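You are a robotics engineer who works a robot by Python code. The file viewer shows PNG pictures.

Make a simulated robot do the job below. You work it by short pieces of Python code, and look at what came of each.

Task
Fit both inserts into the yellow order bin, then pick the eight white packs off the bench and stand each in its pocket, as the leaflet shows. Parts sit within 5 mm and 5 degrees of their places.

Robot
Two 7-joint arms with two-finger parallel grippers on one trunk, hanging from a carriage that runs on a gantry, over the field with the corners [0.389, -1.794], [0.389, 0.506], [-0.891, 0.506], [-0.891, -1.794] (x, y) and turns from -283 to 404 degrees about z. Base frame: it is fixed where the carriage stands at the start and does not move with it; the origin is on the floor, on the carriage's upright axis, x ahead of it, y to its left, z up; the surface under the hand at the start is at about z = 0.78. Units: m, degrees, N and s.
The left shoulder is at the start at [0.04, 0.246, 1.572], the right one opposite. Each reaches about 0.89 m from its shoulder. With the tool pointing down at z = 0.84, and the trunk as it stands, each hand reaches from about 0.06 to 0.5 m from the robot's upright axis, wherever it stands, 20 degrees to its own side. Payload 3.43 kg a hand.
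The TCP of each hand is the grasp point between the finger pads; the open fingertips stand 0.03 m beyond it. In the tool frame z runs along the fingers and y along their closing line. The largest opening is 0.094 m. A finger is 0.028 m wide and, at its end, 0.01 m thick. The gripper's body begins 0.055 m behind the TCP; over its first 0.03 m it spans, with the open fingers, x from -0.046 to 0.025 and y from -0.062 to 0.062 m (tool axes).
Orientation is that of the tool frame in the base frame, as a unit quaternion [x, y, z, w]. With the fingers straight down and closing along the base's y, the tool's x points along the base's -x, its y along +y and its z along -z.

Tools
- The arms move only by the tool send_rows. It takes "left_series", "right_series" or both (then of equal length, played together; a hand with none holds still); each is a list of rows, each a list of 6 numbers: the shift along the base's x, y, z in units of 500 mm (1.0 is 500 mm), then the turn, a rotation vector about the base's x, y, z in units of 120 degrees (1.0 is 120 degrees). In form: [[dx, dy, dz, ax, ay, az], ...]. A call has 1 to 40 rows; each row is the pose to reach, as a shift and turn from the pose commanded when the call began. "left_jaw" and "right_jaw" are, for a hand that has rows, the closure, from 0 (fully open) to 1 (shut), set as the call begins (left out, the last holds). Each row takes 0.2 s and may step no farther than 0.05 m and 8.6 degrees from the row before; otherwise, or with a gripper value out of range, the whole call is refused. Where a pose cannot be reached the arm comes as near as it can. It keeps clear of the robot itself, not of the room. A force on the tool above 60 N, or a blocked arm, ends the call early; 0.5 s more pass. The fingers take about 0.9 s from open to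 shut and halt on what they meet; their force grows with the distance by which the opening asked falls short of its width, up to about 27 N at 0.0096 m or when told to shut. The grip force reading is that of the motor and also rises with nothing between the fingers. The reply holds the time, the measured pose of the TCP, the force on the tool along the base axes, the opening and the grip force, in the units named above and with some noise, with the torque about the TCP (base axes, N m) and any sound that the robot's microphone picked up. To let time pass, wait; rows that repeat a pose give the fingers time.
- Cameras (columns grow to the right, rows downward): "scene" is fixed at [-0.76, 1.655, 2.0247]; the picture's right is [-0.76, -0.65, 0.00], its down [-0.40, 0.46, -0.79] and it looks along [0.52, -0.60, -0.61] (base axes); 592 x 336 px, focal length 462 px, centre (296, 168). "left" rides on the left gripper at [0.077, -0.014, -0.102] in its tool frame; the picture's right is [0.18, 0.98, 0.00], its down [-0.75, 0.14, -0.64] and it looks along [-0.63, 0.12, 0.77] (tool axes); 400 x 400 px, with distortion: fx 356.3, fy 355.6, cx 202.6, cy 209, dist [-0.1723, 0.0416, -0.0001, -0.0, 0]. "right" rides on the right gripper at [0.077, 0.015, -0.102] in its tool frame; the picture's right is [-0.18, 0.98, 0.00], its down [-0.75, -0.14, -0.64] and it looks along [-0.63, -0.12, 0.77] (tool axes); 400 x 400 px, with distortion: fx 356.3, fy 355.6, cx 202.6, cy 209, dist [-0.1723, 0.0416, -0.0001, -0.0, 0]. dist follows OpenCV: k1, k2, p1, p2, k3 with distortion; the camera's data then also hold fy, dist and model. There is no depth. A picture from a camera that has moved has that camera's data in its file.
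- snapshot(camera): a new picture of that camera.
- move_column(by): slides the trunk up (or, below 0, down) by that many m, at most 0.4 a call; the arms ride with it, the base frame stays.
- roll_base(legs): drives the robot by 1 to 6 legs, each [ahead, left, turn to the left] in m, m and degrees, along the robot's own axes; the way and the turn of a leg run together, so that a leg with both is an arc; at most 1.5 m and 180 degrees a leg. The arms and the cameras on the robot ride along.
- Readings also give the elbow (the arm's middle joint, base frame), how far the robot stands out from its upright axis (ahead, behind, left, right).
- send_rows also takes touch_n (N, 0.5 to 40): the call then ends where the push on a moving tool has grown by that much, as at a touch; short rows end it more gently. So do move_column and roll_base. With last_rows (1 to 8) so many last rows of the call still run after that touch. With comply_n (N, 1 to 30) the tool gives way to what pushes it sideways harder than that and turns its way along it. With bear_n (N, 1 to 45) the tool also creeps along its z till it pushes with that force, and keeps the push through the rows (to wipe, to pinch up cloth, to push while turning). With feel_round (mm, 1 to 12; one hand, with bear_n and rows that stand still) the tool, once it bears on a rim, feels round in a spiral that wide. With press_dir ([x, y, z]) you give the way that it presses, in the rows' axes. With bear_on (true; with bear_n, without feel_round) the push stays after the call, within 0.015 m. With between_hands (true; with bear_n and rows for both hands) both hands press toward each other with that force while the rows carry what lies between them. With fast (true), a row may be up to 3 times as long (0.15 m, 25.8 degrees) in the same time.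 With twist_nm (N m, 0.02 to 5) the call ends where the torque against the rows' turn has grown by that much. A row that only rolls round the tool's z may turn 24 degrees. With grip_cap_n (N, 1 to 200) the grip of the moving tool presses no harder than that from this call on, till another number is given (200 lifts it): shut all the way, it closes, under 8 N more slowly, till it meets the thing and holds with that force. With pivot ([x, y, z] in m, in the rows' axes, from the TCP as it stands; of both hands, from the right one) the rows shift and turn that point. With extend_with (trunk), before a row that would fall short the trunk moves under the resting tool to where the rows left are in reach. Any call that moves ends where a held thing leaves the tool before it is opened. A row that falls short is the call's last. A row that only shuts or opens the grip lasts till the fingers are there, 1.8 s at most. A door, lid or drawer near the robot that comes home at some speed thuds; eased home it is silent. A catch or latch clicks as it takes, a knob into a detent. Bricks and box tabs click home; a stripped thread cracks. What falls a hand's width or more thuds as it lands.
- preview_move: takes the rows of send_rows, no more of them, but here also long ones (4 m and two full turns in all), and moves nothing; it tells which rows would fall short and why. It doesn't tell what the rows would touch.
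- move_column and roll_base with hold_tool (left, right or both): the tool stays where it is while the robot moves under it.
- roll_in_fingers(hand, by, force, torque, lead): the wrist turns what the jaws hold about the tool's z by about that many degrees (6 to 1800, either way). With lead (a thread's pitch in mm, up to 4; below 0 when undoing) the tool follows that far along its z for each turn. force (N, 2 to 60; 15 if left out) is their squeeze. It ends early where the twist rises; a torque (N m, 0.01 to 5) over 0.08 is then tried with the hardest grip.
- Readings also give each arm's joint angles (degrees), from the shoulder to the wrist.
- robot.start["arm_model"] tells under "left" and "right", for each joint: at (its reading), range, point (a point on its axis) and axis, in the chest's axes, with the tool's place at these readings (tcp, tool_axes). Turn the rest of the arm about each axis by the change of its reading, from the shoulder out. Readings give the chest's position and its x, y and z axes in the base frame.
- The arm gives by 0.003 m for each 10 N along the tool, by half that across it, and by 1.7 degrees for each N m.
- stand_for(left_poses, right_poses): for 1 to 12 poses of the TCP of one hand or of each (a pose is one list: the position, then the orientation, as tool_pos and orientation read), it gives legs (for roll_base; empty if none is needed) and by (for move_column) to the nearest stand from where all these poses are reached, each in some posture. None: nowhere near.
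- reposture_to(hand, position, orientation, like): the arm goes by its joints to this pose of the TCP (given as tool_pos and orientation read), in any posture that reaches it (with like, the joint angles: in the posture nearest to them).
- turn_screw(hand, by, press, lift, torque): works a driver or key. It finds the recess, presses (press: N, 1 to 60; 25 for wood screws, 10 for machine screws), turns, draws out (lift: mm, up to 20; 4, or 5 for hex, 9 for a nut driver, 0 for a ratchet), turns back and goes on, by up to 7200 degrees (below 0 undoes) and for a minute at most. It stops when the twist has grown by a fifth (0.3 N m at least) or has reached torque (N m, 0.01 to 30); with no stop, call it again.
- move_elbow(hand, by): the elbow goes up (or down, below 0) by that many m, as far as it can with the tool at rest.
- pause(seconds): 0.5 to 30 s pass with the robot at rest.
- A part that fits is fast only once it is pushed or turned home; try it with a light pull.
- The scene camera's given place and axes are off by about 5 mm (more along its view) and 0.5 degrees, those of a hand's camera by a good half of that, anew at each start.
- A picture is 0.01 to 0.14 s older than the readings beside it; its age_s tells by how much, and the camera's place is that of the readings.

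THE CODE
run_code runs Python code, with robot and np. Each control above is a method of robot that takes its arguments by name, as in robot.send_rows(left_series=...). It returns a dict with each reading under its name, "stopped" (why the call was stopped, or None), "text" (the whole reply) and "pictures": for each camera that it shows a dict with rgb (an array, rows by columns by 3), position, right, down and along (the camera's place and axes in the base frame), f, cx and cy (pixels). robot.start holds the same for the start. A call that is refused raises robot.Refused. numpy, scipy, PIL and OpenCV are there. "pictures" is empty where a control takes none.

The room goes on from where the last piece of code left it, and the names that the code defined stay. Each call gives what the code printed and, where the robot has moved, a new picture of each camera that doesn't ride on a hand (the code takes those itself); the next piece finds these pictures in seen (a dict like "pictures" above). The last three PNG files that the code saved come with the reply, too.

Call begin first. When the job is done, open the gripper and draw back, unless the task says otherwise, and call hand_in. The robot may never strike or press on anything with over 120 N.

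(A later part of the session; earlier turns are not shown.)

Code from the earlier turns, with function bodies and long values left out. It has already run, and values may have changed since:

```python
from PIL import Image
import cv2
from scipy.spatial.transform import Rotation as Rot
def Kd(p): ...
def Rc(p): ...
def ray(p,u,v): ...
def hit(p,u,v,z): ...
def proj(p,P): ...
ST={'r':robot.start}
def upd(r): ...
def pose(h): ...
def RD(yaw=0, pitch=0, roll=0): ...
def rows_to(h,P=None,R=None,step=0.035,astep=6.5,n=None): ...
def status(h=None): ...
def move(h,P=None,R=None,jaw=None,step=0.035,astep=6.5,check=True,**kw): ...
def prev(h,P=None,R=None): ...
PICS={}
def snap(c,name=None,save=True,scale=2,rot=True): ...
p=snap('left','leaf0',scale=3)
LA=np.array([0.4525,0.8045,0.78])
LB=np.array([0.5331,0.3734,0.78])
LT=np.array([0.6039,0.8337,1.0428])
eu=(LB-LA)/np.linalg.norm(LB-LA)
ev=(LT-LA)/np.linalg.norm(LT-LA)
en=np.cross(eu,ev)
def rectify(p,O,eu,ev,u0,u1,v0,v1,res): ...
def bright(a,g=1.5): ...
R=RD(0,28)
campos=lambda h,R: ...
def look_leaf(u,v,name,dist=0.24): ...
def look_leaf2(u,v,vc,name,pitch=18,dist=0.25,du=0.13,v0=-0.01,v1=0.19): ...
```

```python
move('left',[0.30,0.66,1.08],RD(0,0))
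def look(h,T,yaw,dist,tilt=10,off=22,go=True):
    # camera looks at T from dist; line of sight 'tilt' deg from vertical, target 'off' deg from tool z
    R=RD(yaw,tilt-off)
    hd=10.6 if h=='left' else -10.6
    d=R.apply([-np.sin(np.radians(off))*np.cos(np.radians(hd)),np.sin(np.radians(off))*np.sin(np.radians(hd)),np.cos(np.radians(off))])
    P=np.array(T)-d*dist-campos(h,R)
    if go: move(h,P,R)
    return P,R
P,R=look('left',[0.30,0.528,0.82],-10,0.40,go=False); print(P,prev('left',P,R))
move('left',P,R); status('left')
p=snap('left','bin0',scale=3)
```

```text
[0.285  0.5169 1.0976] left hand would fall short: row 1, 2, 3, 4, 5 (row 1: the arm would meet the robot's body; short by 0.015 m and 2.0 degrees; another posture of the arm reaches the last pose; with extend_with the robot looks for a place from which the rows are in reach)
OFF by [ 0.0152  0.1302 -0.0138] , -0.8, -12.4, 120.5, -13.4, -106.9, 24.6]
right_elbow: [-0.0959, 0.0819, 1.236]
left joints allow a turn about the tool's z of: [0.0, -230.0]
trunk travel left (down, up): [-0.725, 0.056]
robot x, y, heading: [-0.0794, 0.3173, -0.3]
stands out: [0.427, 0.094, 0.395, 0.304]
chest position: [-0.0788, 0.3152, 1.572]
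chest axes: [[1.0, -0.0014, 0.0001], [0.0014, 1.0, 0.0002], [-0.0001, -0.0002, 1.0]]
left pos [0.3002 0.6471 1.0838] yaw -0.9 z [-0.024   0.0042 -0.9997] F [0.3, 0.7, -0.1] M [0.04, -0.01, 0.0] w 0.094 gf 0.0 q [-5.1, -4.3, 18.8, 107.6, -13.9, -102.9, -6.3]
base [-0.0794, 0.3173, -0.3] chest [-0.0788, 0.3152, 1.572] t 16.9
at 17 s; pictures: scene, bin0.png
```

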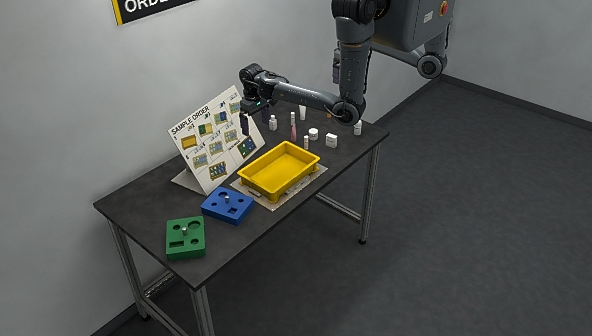

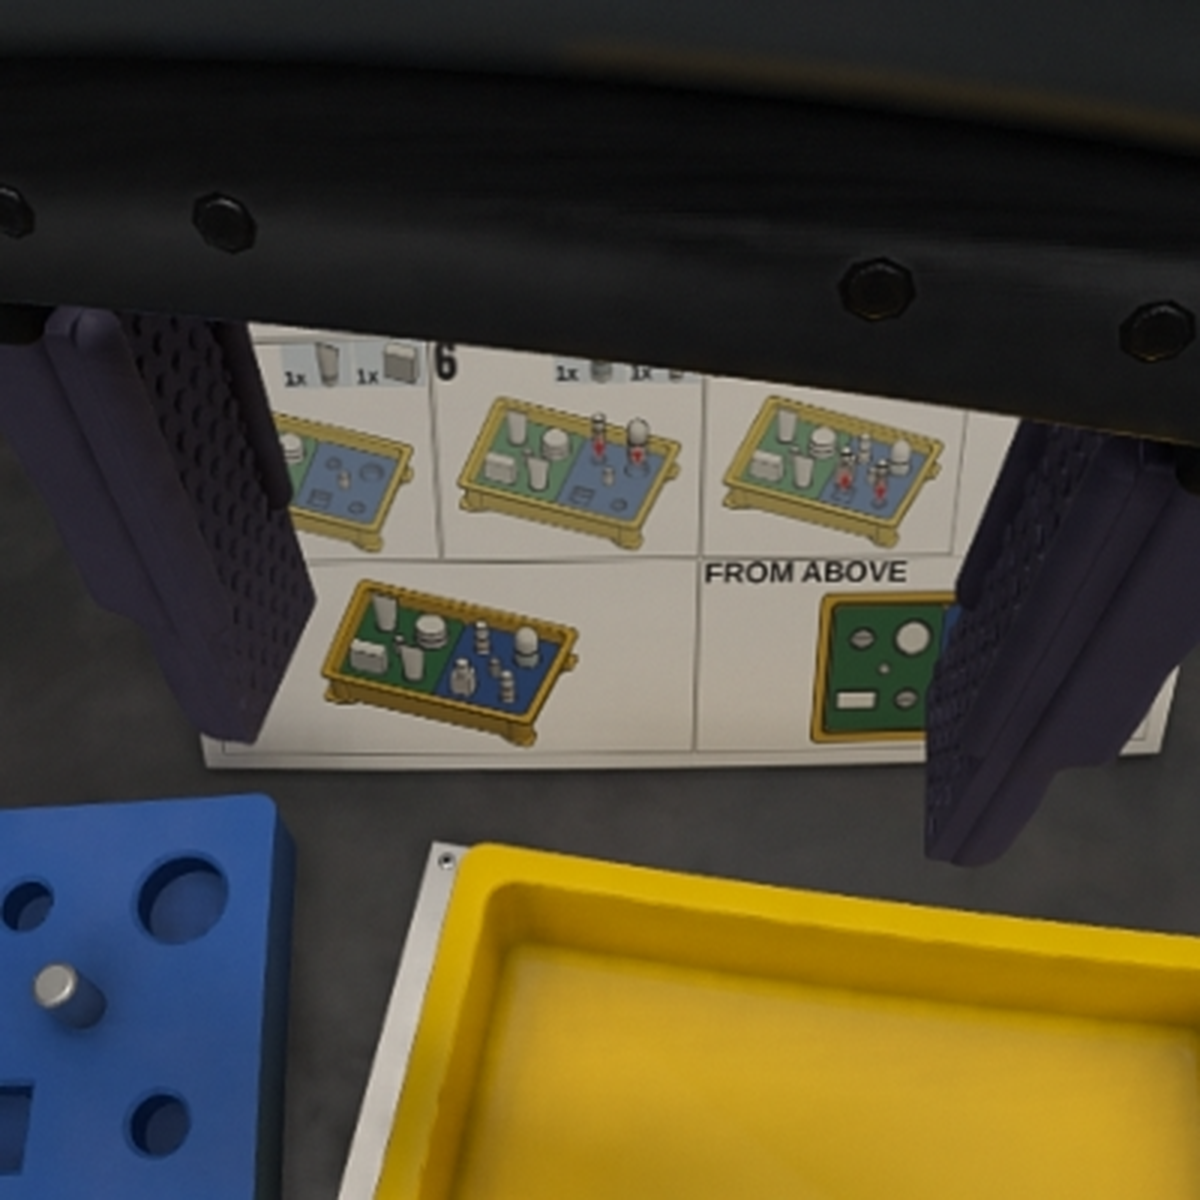

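```python
class Short(Exception): pass
def move(h,P=None,R=None,jaw=None,step=0.035,astep=6.5,check=True,pv=True,**kw):
    rows=rows_to(h,P,R,step,astep)
    a={h+'_series':rows}
    if pv:
        t=robot.preview_move(**a)['text']
        if 'every row is in reach' not in t: raise Short(t)
    if jaw is not None: a[h+'_jaw']=jaw
    r=upd(robot.send_rows(**a,**kw))
    if check and P is not None and 'touch_n' not in kw:
        e=pose(h)[0]-np.array(P)
        if np.linalg.norm(e)>0.004: print('OFF by',e)
    return r
r=upd(robot.move_elbow(hand='left',by=0.05)); print(r['text'])
P,R=look('left',[0.30,0.528,0.82],-10,0.40,go=False); print(P,prev('left',P,R))
```

```text
time: 17.3
left_tool_pos: [0.3001, 0.6469, 1.0837]
left_orientation: [0.007, 1.0, 0.002, -0.012]
left_wrist_force: [0.2, -0.7, -0.3]
left_moment: [-0.01, -0.01, -0.01]
left_grip_width: 0.094
left_grip_force: 0.1
left_joint angles: [-5.1, -4.4, 18.8, 107.6, -13.9, -102.9, -6.4]
left_elbow: [-0.0389, 0.5448, 1.2349]
left hand out of reach, approached as far as the arm can: row 1
right_tool_pos: [0.25, 0.1639, 1.1208]
right_orientation: [0.001, 1.0, 0.001, 0.0]
right_wrist_force: [0.5, 0.5, 0.1]
right_moment: [0.0, -0.01, 0.02]
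right_grip_width: 0.094
right_grip_force: 0.0
right_joint angles: [-14.5, -0.8, -12.4, 120.5, -13.4, -106.9, 24.6]
right_elbow: [-0.0959, 0.0819, 1.236]
trunk travel left (down, up): [-0.725, 0.056]
robot x, y, heading: [-0.0794, 0.3173, -0.3]
stands out: [0.427, 0.094, 0.395, 0.304]
chest position: [-0.0789, 0.3151, 1.572]
chest axes: [[1.0, -0.0015, 0.0], [0.0015, 1.0, 0.0], [0.0, 0.0, 1.0]]
[0.285  0.5169 1.0976] left hand would fall short: row 1, 2, 3, 4 (row 1: the arm would meet the robot's body; short by 0.033 m and 4.0 degrees; another posture of the arm reaches the last pose; with extend_with the robot looks for a place from which the rows are in reach)
at 17 s; pictures: scene
```

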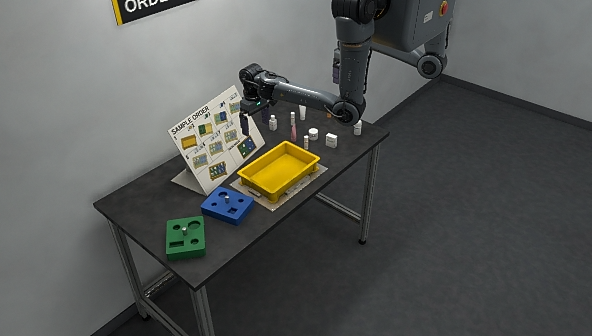

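```python
upd(robot.move_column(by=0.05))
for tilt,dist in [(22,0.38),(18,0.36),(15,0.33)]:
    P,R=look('left',[0.30,0.528,0.82],-10,dist,tilt=tilt,go=False); print(P,prev('left',P,R))
status()
```

```text
STOPPED: the arm was blocked (arm near the robot's body); the commanded pose is now the measured one
[0.2359 0.5269 1.0703] every row is in reach
[0.2595 0.5242 1.0551] every row is in reach
[0.2795 0.5227 1.0279] every row is in reach
left pos [0.3001 0.6469 1.0837] yaw -0.8 z [-0.024   0.0042 -0.9997] F [-0.2, -1.1, 0.2] M [0.0, 0.0, -0.01] w 0.094 gf 0.0 q [-5.1, -4.4, 18.8, 107.6, -13.9, -102.9, -6.4]
right pos [0.25   0.1639 1.1208] yaw -0.1 z [ 0.     0.002 -1.   ] F [1.2, 0.7, 0.2] M [0.01, -0.01, 0.02] w 0.094 gf 0.0 q [-14.5, -0.8, -12.4, 120.5, -13.4, -106.9, 24.6]
base [-0.0794, 0.3173, -0.3] chest [-0.0789, 0.3151, 1.572] t 17.9
at 18 s; pictures: scene
```

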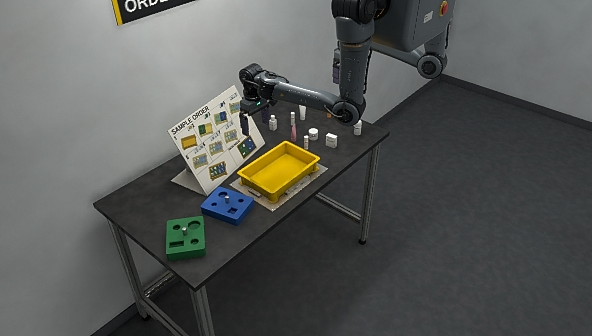

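```python
move('right',[0.25,0.10,1.10],RD(0,12))
P,R=look('left',[0.30,0.528,0.82],-10,0.36,tilt=22)
upd(robot.move_column(by=0.045))
status()
p=snap('left','bin0',scale=3)
```

```text
left pos [0.2431 0.5267 1.0954] yaw -10.0 z [-0.0003 -0.004  -1.    ] F [-0.3, 0.4, -0.4] M [0.01, 0.0, 0.03] w 0.094 gf 0.2 q [-18.5, -1.2, -1.2, 113.2, -15.0, -94.8, 5.8]
right pos [0.2488 0.1013 1.143 ] yaw -0.0 z [ 0.2109 -0.008  -0.9775] F [1.5, 0.3, -0.5] M [-0.02, 0.01, -0.01] w 0.094 gf 0.0 q [-23.4, 3.6, -3.6, 124.0, -16.8, -88.4, 21.8]
base [-0.0794, 0.3173, -0.3] chest [-0.0799, 0.3149, 1.6171] t 21.1
at 21 s; pictures: scene, bin0.png
```

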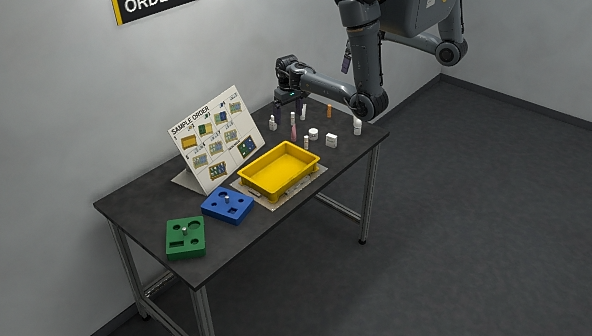

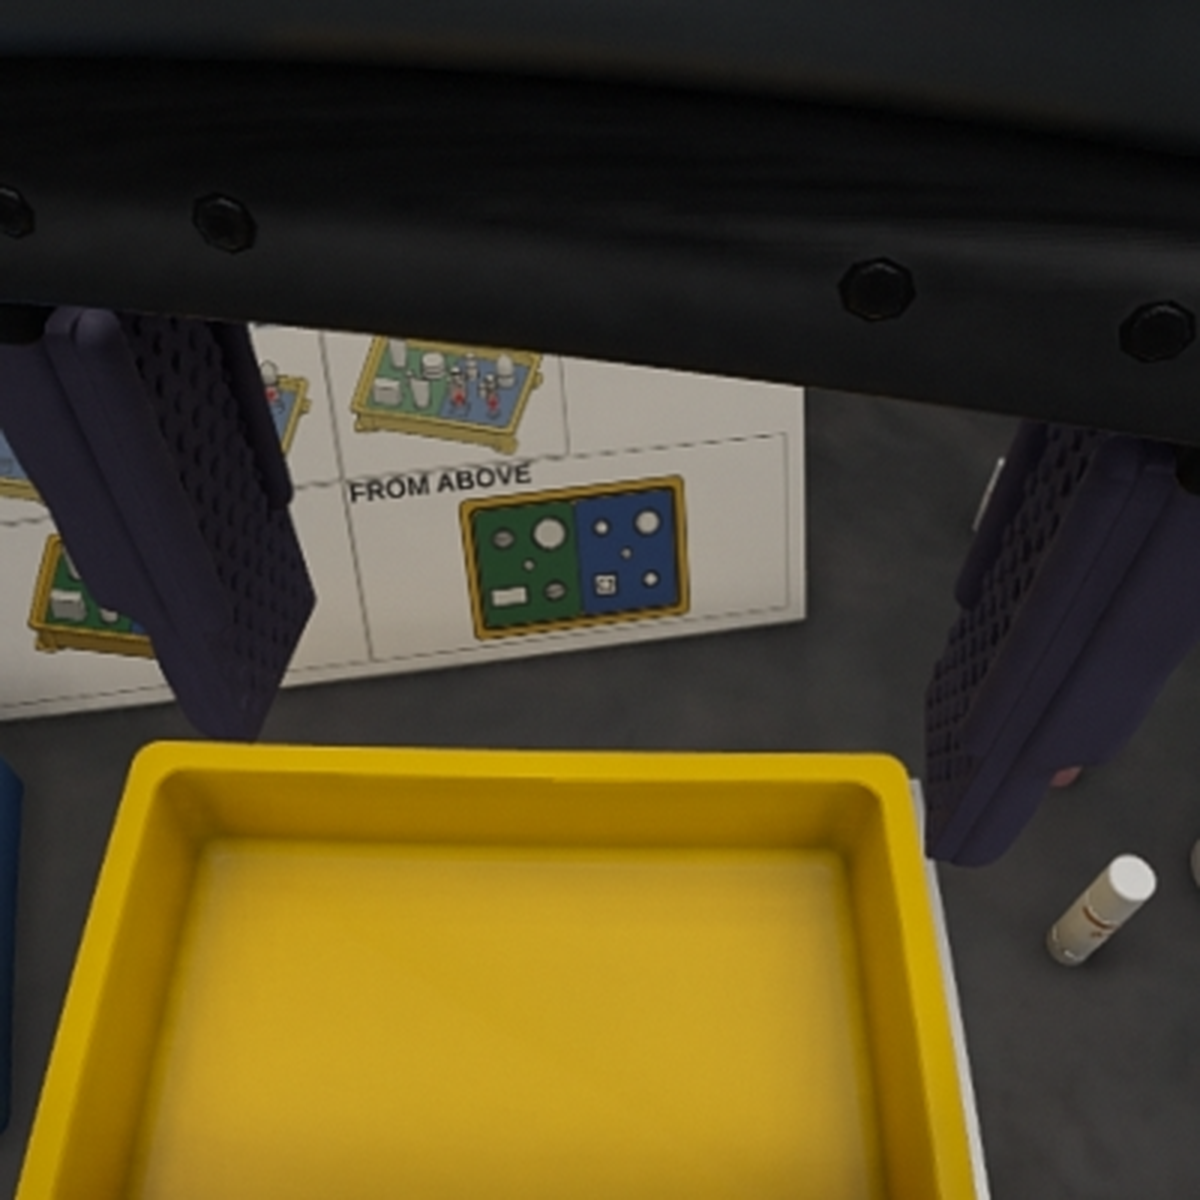

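```python
def sheet(names,fn='sheet.png',scale=1.5,cols=3,g=1.3):
    ims=[cv2.resize(bright(PICS[n]['rgb'][::-1,::-1],g),None,fx=scale,fy=scale,interpolation=cv2.INTER_CUBIC) for n in names]
    for im,n in zip(ims,names): cv2.putText(im,n,(5,25),0,0.8,(255,255,0),2)
    while len(ims)%cols: ims.append(np.zeros_like(ims[0]))
    Image.fromarray(np.vstack([np.hstack(ims[i:i+cols]) for i in range(0,len(ims),cols)])).save(fn)
def settle_snap(h,name):
    upd(robot.pause(seconds=0.5))
    return snap(h,name,save=False)
views=[('b1',[0.17,0.53,1.06],RD(-10,3)),('b2',[0.17,0.70,1.02],RD(-10,0)),('b3',[0.30,0.66,1.04],RD(-100,0)),('b4',[0.30,0.80,1.02],RD(-100,0)),('b5',[0.30,0.60,1.04],RD(30,0)),('b6',[0.30,0.58,1.04],RD(80,0))]
for n,P,R in views:
    try:
        move('left',P,R); settle_snap('left',n)
    except Short as e: print(n,e)
status('left')
sheet([v[0] for v in views if v[0] in PICS])
```

```text
left pos [0.2984 0.5818 1.0403] yaw 79.8 z [-0.0038  0.0046 -1.    ] F [0.9, -0.5, 0.5] M [-0.02, 0.05, 0.04] w 0.094 gf 0.0 q [-7.4, -0.8, -1.5, 94.8, 26.2, -87.3, 55.0]
base [-0.0794, 0.3173, -0.3] chest [-0.0799, 0.3149, 1.6172] t 37.7
at 38 s; pictures: scene, sheet.png
```

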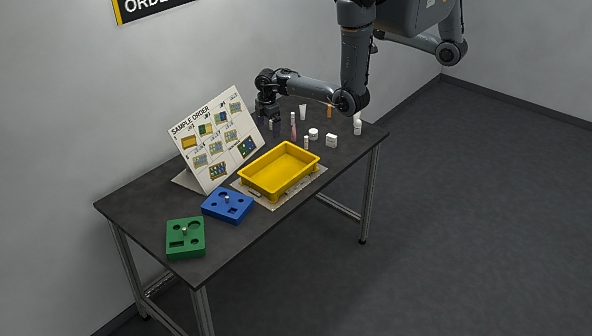

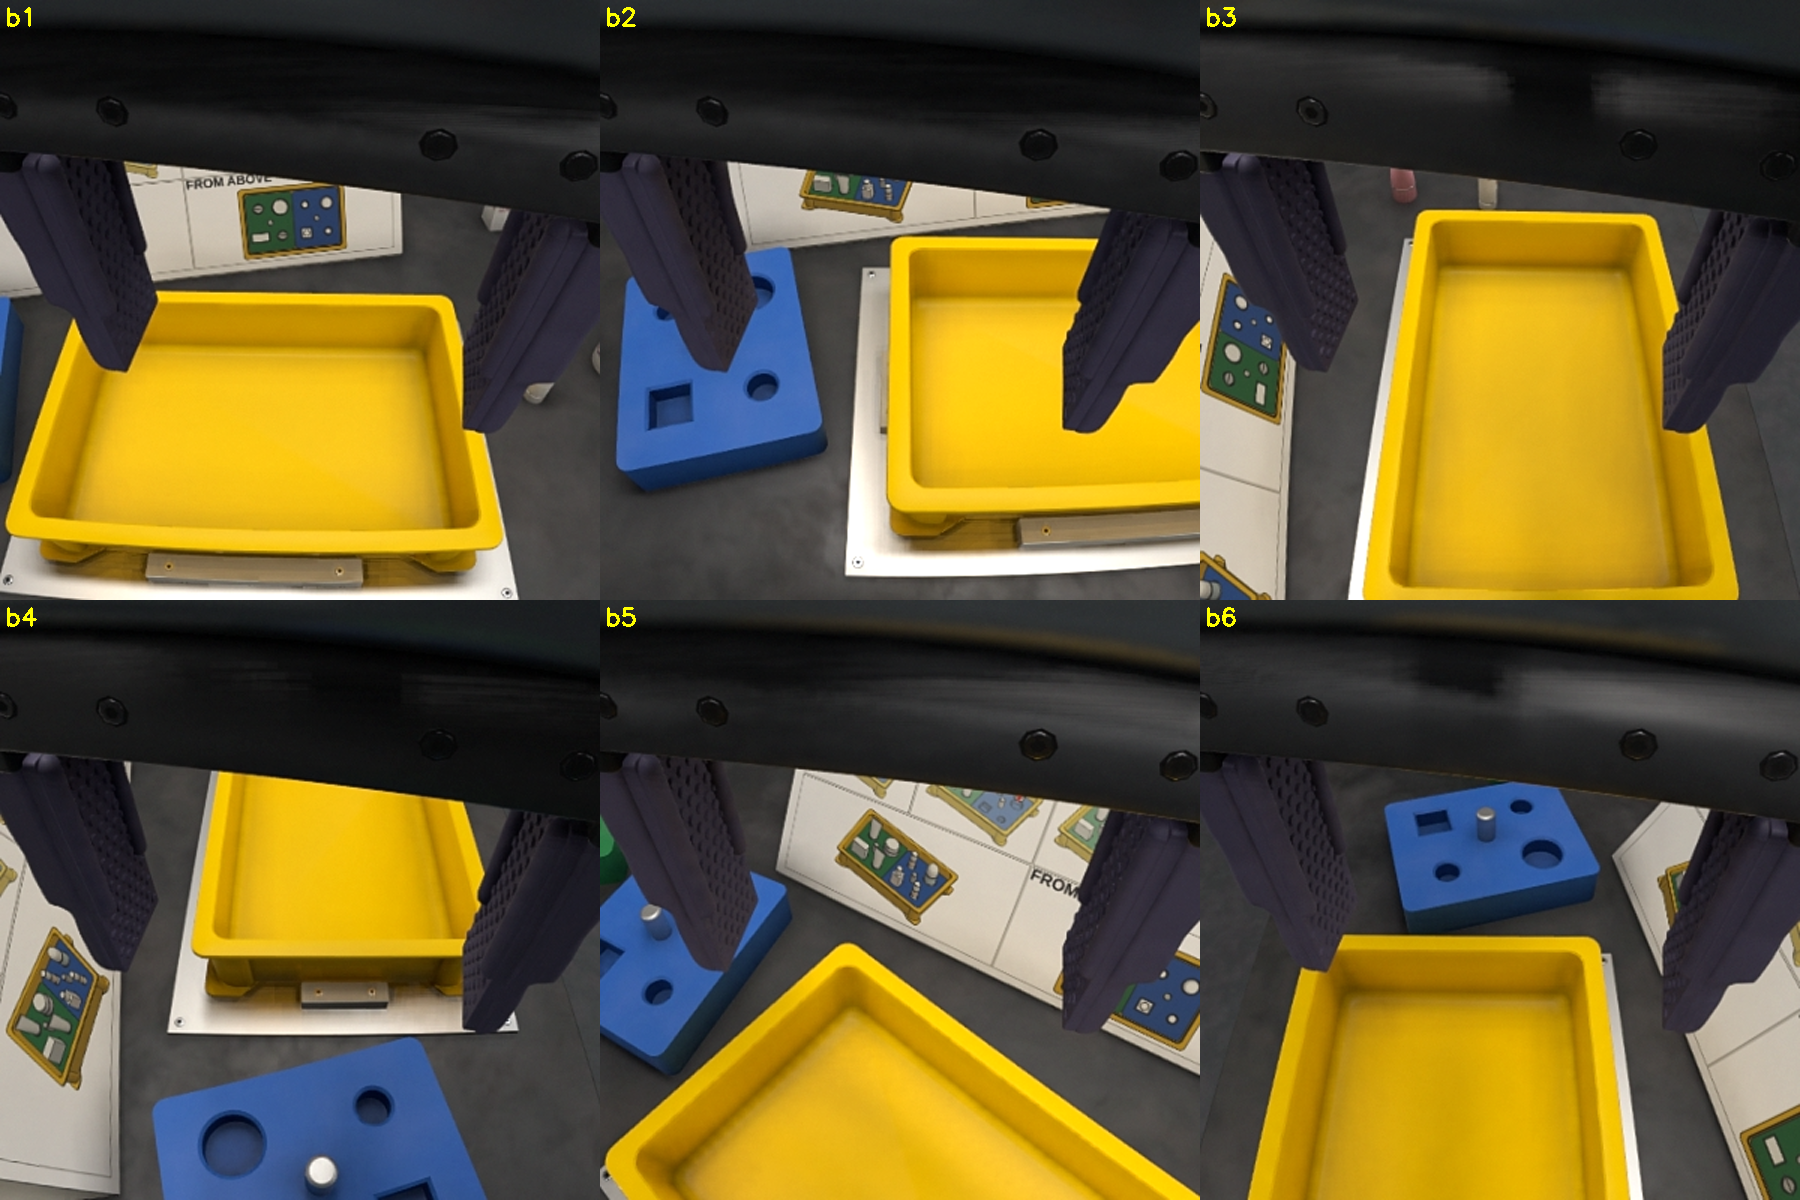

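```python
move('left',[0.27,0.62,1.04],RD(0,0))
upd(robot.roll_base(legs=[[0.0,0.18,0]]))
status()
TB=np.array([0.312,0.816,0.82])
names=[]
for i,(yaw,dist) in enumerate([(-10,0.27),(-60,0.27),(-110,0.27),(-150,0.27),(-60,0.23),(40,0.27),(90,0.27),(135,0.27)]):
    P,R=look('left',TB,yaw,dist,tilt=26,off=26,go=False)
    try:
        if abs((R*pose('left')[1].inv()).as_rotvec(degrees=True)[2])>170: raise Short('turn')
        move('left',P,R); n='bl%d'%i; settle_snap('left',n); names.append(n); print(n,P,ST['r']['left_joint angles'])
    except Short as e: print(i,e)
sheet(names,cols=4,scale=1.2)
```

```text
left pos [0.2717 0.7974 1.0403] yaw 0.1 z [ 0.    -0.004 -1.   ] F [-0.8, 1.1, -1.8] M [0.0, -0.01, 0.02] w 0.094 gf 0.0 q [-12.0, -2.3, 13.2, 99.2, -14.2, -86.9, 0.9]
right pos [0.2497 0.2794 1.143 ] yaw -0.0 z [ 0.2109 -0.008  -0.9775] F [1.0, 0.0, -0.1] M [-0.01, 0.02, -0.01] w 0.094 gf 0.1 q [-23.4, 3.6, -3.6, 124.1, -16.8, -88.4, 21.8]
base [-0.0775, 0.4917, 0.0] chest [-0.0782, 0.4923, 1.6181] t 42.4
bl0 [0.2719 0.8152 0.9607] [-8.9, 3.2, 11.5, 82.5, -16.8, -73.6, -4.7]
bl1 [0.2856 0.8462 0.9607] [-4.8, 13.4, 8.2, 75.9, -40.4, -68.0, -28.7]
bl2 [0.3182 0.8556 0.9607] [5.6, 25.1, -8.2, 66.4, -52.3, -57.4, -56.0]
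bl3 [0.3422 0.8424 0.9607] [14.4, 29.4, -23.1, 60.7, -55.0, -49.5, -84.1]
bl4 [0.297  0.8329 0.9247] [-0.9, 13.8, 2.0, 66.5, -30.8, -62.3, -34.1]
bl5 [0.2869 0.7848 0.9607] [-5.8, -5.2, 9.9, 81.0, 14.8, -73.8, 15.4]
bl6 [0.3198 0.7767 0.9607] [3.9, -12.0, 15.9, 72.5, 37.0, -69.4, 39.6]
bl7 [0.3453 0.7937 0.9607] [10.0, -11.5, 18.7, 66.4, 41.0, -67.7, 79.4]
at 64 s; pictures: scene, sheet.png
```

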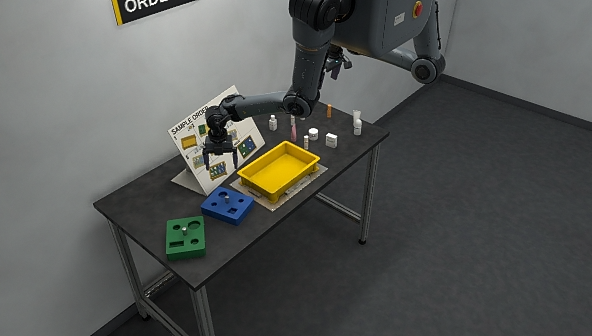

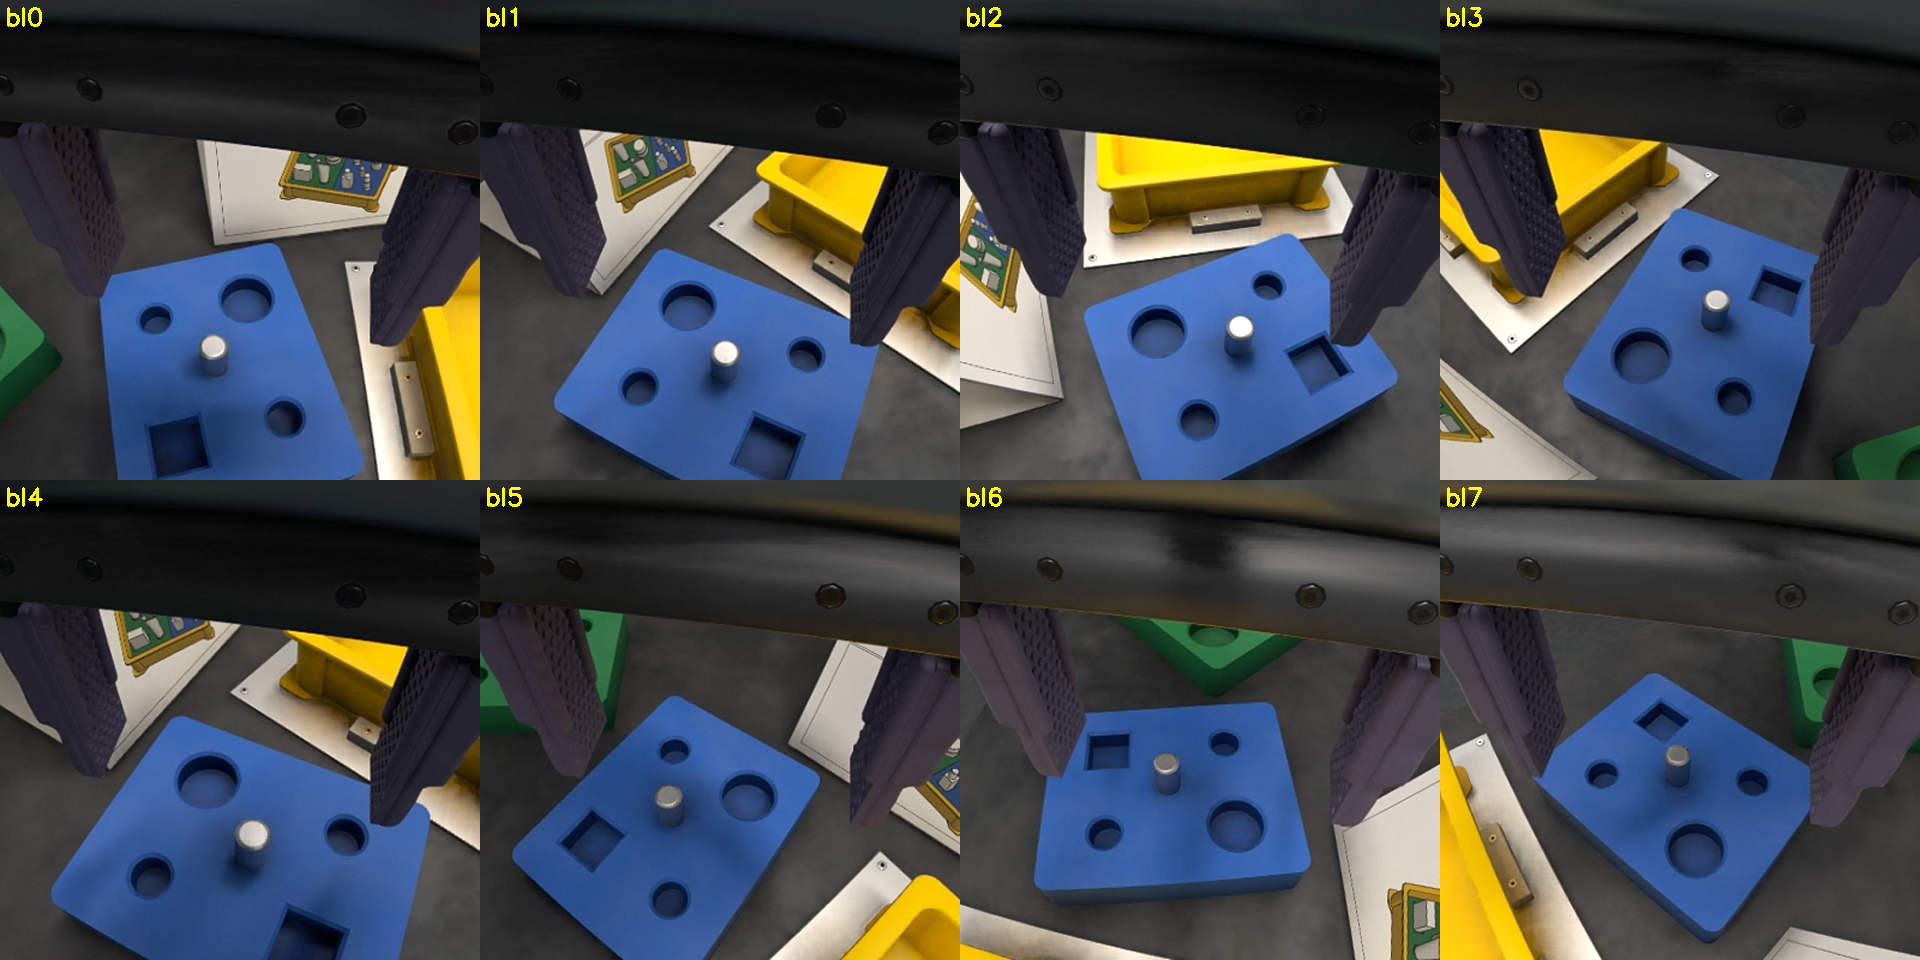

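```python
TG=np.array([0.301,1.03,0.82])
names=[]
move('left',[0.32,0.80,0.98],RD(90))
for i,(yaw,dist) in enumerate([(90,0.28),(45,0.28),(0,0.28),(-50,0.28),(-100,0.28),(-140,0.28)]):
    P,R=look('left',TG,yaw,dist,tilt=26,off=24,go=False)
    try:
        move('left',P,R); n='gr%d'%i; settle_snap('left',n); names.append(n); print(n,P,ST['r']['left_joint angles'])
    except Short as e: print(i,e)
sheet(names,cols=3,scale=1.5)
```

```text
gr0 [0.3079 0.9897 0.9725] [8.9, 4.0, 35.0, 64.6, 11.1, -73.1, 44.2]
gr1 [0.2774 0.9966 0.9725] [1.0, 6.6, 37.0, 70.8, -15.6, -72.9, 22.9]
gr2 [0.2607 1.0231 0.9725] [-0.6, 14.9, 36.2, 65.8, -38.2, -67.9, -0.3]
gr3 [0.2698 1.0564 0.9725] [4.5, 29.7, 22.3, 49.9, -51.9, -54.7, -31.3]
gr4 [0.3012 1.0709 0.9725] [17.4, 37.7, 1.4, 33.6, -54.1, -42.2, -72.2]
gr5 [0.3274 1.0612 0.9725] [29.3, 37.2, -14.1, 21.1, -52.9, -35.9, -109.3]
at 80 s; pictures: scene, sheet.png
```

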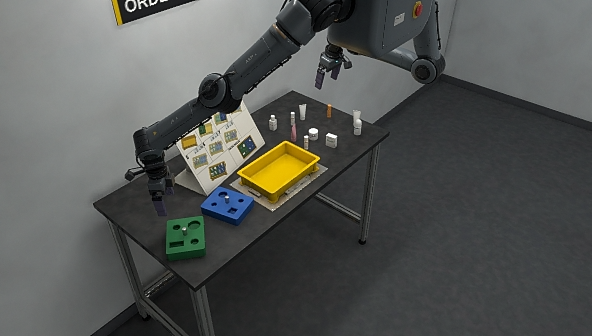

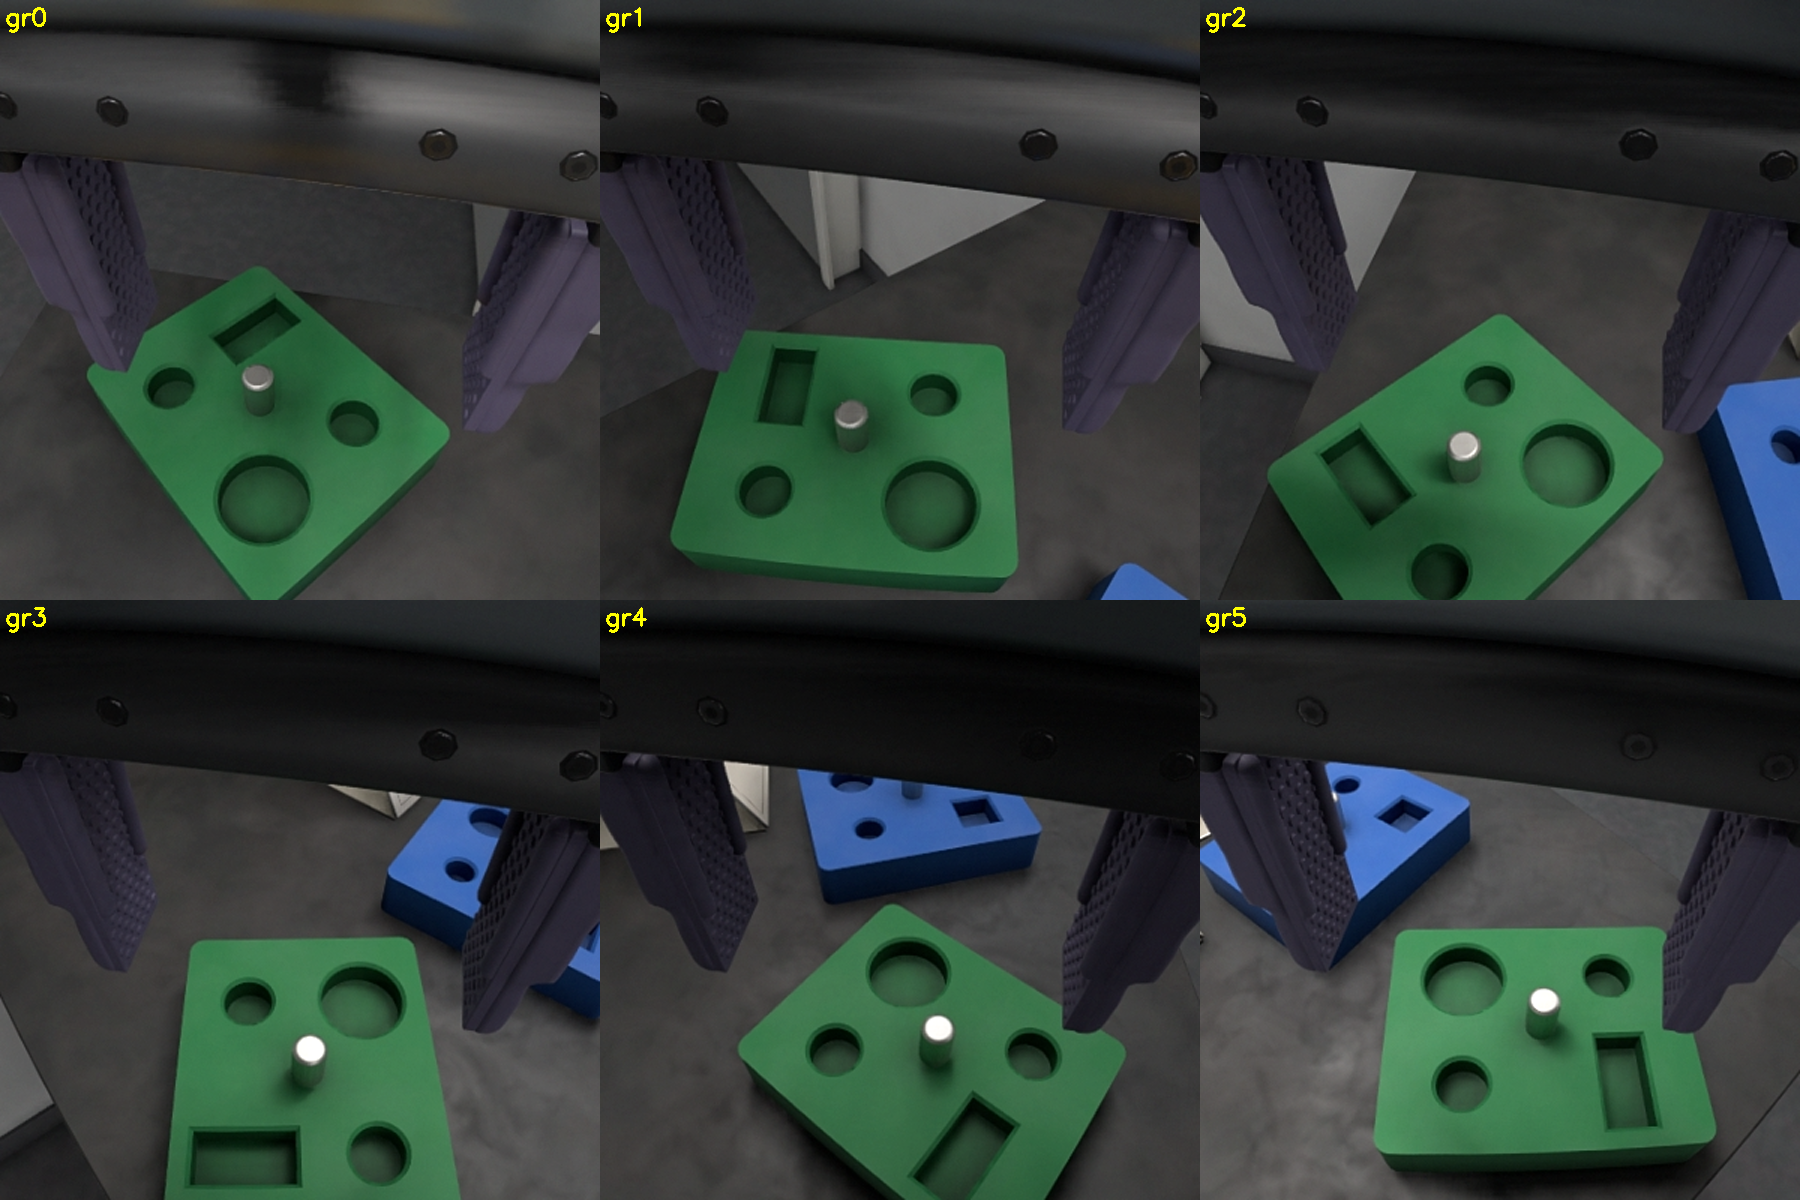

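```python
move('left',[0.28,1.03,0.98],RD(-45))
for n in ['bl0','bl1','bl2','bl5','bl7','gr0','gr3','gr5']:
    p=PICS[n]; t=p['tool_R'].inv().apply(p['position']-p['tool_pos']); Rr=p['tool_R'].inv()*Rot.from_matrix(Rc(p))
    print(n,t,Rr.as_rotvec(degrees=True),p['tool_pos'],p['age_s'])
from scipy.optimize import least_squares
def sh2px(x,y,i,cols,scale):
    w=400*scale; x-= (i%cols)*w; y-=(i//cols)*w
    return 399-((x+.5)/scale-.5), 399-((y+.5)/scale-.5)
obs=[]
BL={'Bbig':[(246,299),(688,305),(1157,331),(1641,355),(207,780),(748,797),(1235,826),(1695,850)],
 'Bs1':[(155,319),(639,386),(1197,419),(1734,397),(151,877),(674,750),(1224,743),(1752,782)],
 'Bs2':[(284,418),(806,354),(1268,285),(1695,258),(346,834),(670,899),(1104,833),(1602,774)],
 'Bk':[(214,346),(724,352),(1240,326),(1716,299),(252,833),(668,795),(1166,763),(1677,754)]}
for k,L in BL.items():
    for i,(x,y) in enumerate(L): obs.append(('bl%d'%i,k,sh2px(x,y,i,4,1.2)))
GR={'Gbig':[(262,498),(931,504),(1567,464),(361,999),(908,971),(1463,979)],
 'Gt1':[(353,422),(934,394),(1489,385),(249,1002),(834,1050),(1462,1083)],
 'Gt2':[(170,387),(765,490),(1440,572),(379,1153),(1033,1053),(1607,976)],
 'Gk':[(258,375),(851,411),(1464,443),(310,1047),(938,1027),(1544,999)]}
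for k,L in GR.items():
    for i,(x,y) in enumerate(L): obs.append(('gr%d'%i,k,sh2px(x,y,i,3,1.5)))
def corr(p,c):
    q=dict(p); R=Rc(p); q['position']=np.array(p['position'])+R@c[:3]; R2=R@Rot.from_rotvec(c[3:6]).as_matrix()
    q['right'],q['down'],q['along']=R2.T; return q
keys=list(BL)+list(GR)
def res(x,use=1):
    c=x[:6]*use; X=dict(zip(keys,x[6:].reshape(-1,3)))
    r=[proj(corr(PICS[n],c),X[k])[0]-np.array(uv) for n,k,uv in obs]
    return np.concatenate(r+[x[:3]/0.003,x[3:6]/0.006])
x0=np.concatenate([np.zeros(6)]+[TB if k[0]=='B' else TG for k in keys])
for use in (0,1):
    s=least_squares(res,x0,args=(use,),x_scale=0.001); print(np.sqrt(np.mean(s.fun**2)),s.x[:3],np.degrees(s.x[3:6]))
    for k,X in zip(keys,s.x[6:].reshape(-1,3)): print(k,X)
```

```text
bl0 [ 0.0787 -0.0151 -0.1006] [-33.1739 -27.6148  75.7863] [0.2733 0.817  0.9607] 0.021
bl1 [ 0.077  -0.015  -0.1014] [-33.4082 -27.5564  75.7817] [0.2842 0.8437 0.9589] 0.033
bl2 [ 0.0776 -0.0152 -0.1025] [-33.1323 -27.6045  75.9048] [0.3189 0.8549 0.9608] 0.045
bl5 [ 0.0778 -0.0157 -0.1017] [-33.2192 -27.5228  75.8798] [0.2885 0.7851 0.9607] 0.044
bl7 [ 0.0779 -0.0147 -0.0997] [-33.2846 -27.5686  75.8337] [0.3452 0.7921 0.964 ] 0.036
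gr0 [ 0.0773 -0.0128 -0.1026] [-33.1518 -27.7389  75.9079] [0.3103 0.989  0.9705] 0.03
gr3 [ 0.0778 -0.0137 -0.1016] [-33.298  -27.5154  75.9079] [0.2706 1.0575 0.9707] 0.018
gr5 [ 0.079  -0.0156 -0.1009] [-33.372  -27.524   76.0004] [0.327  1.0601 0.9727] 0.043
1.0462429966592006 [0. 0. 0.] [0. 0. 0.]
Bbig [0.3365 0.8108 0.8189]
Bs1 [0.3205 0.869  0.8198]
Bs2 [0.2596 0.79   0.8204]
Bk [0.2903 0.8296 0.8478]
Gbig [0.2929 0.992  0.8197]
Gt1 [0.3299 1.0394 0.8202]
Gt2 [0.2304 1.0412 0.8208]
Gk [0.2806 1.0406 0.8497]
0.8332751728315627 [ 0.0003 -0.003  -0.0028] [-0.1567  0.1356 -0.1822]
Bbig [0.3373 0.8109 0.8126]
Bs1 [0.3207 0.8708 0.8135]
Bs2 [0.2582 0.7892 0.814 ]
Bk [0.2897 0.8301 0.8421]
Gbig [0.2928 0.991  0.8133]
Gt1 [0.3308 1.0399 0.8138]
Gt2 [0.2284 1.0414 0.8143]
Gk [0.28   1.041  0.8439]
at 83 s; pictures: scene
```

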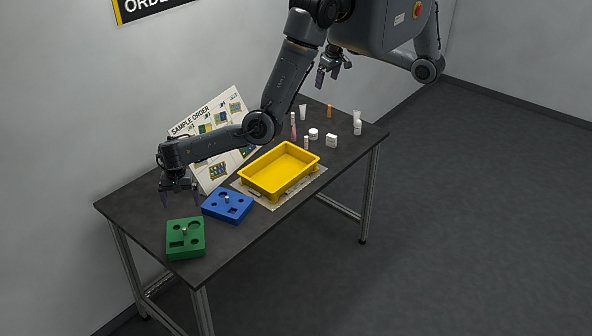

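```python
CAL={'left':s.x[:6].copy(),'right':np.zeros(6)}
def C(n):
    p=PICS[n] if isinstance(n,str) else n
    return corr(p,CAL[p['cam']]) if p['cam'] in CAL else p
def ortho(n,c,z,yaw=0,half=(0.1,0.1),res=0.00025,g=1.5,grid=0.01,draw=None):
    # top view: picture up = local +x, picture right = local -y
    a=np.radians(yaw); ex=np.array([np.cos(a),np.sin(a),0]); ey=np.array([-np.sin(a),np.cos(a),0])
    im=bright(rectify(C(n),np.array([c[0],c[1],z]),-ey,ex,-half[1],half[1],-half[0],half[0],res),g)
    if grid:
        for i in np.arange(-30,31):
            t=i*grid
            for j in np.arange(-30,31):
                u=(half[1]+t)/res; v=(half[0]-j*grid)/res
                if 0<=u<im.shape[1] and 0<=v<im.shape[0]: cv2.circle(im,(int(round(u)),int(round(v))),2 if (i%5==0 and j%5==0) else 1,(255,0,0),-1)
    if isinstance(n,str): cv2.putText(im,n,(5,25),0,0.8,(255,255,0),2)
    return im
def tile(ims,fn,cols=2):
    ims=list(ims)
    while len(ims)%cols: ims.append(np.zeros_like(ims[0]))
    Image.fromarray(np.vstack([np.hstack(ims[i:i+cols]) for i in range(0,len(ims),cols)])).save(fn)
tile([ortho(n,[0.2897,0.8301],0.8135,15.5,(0.095,0.08),0.0002) for n in ['bl2','bl6']],'a.png')
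tile([ortho(n,[0.28,1.041],0.8138,-37.5,(0.095,0.08),0.0002) for n in ['gr1','gr5']],'b.png')
```

```text
at 83 s; pictures: a.png, b.png
```

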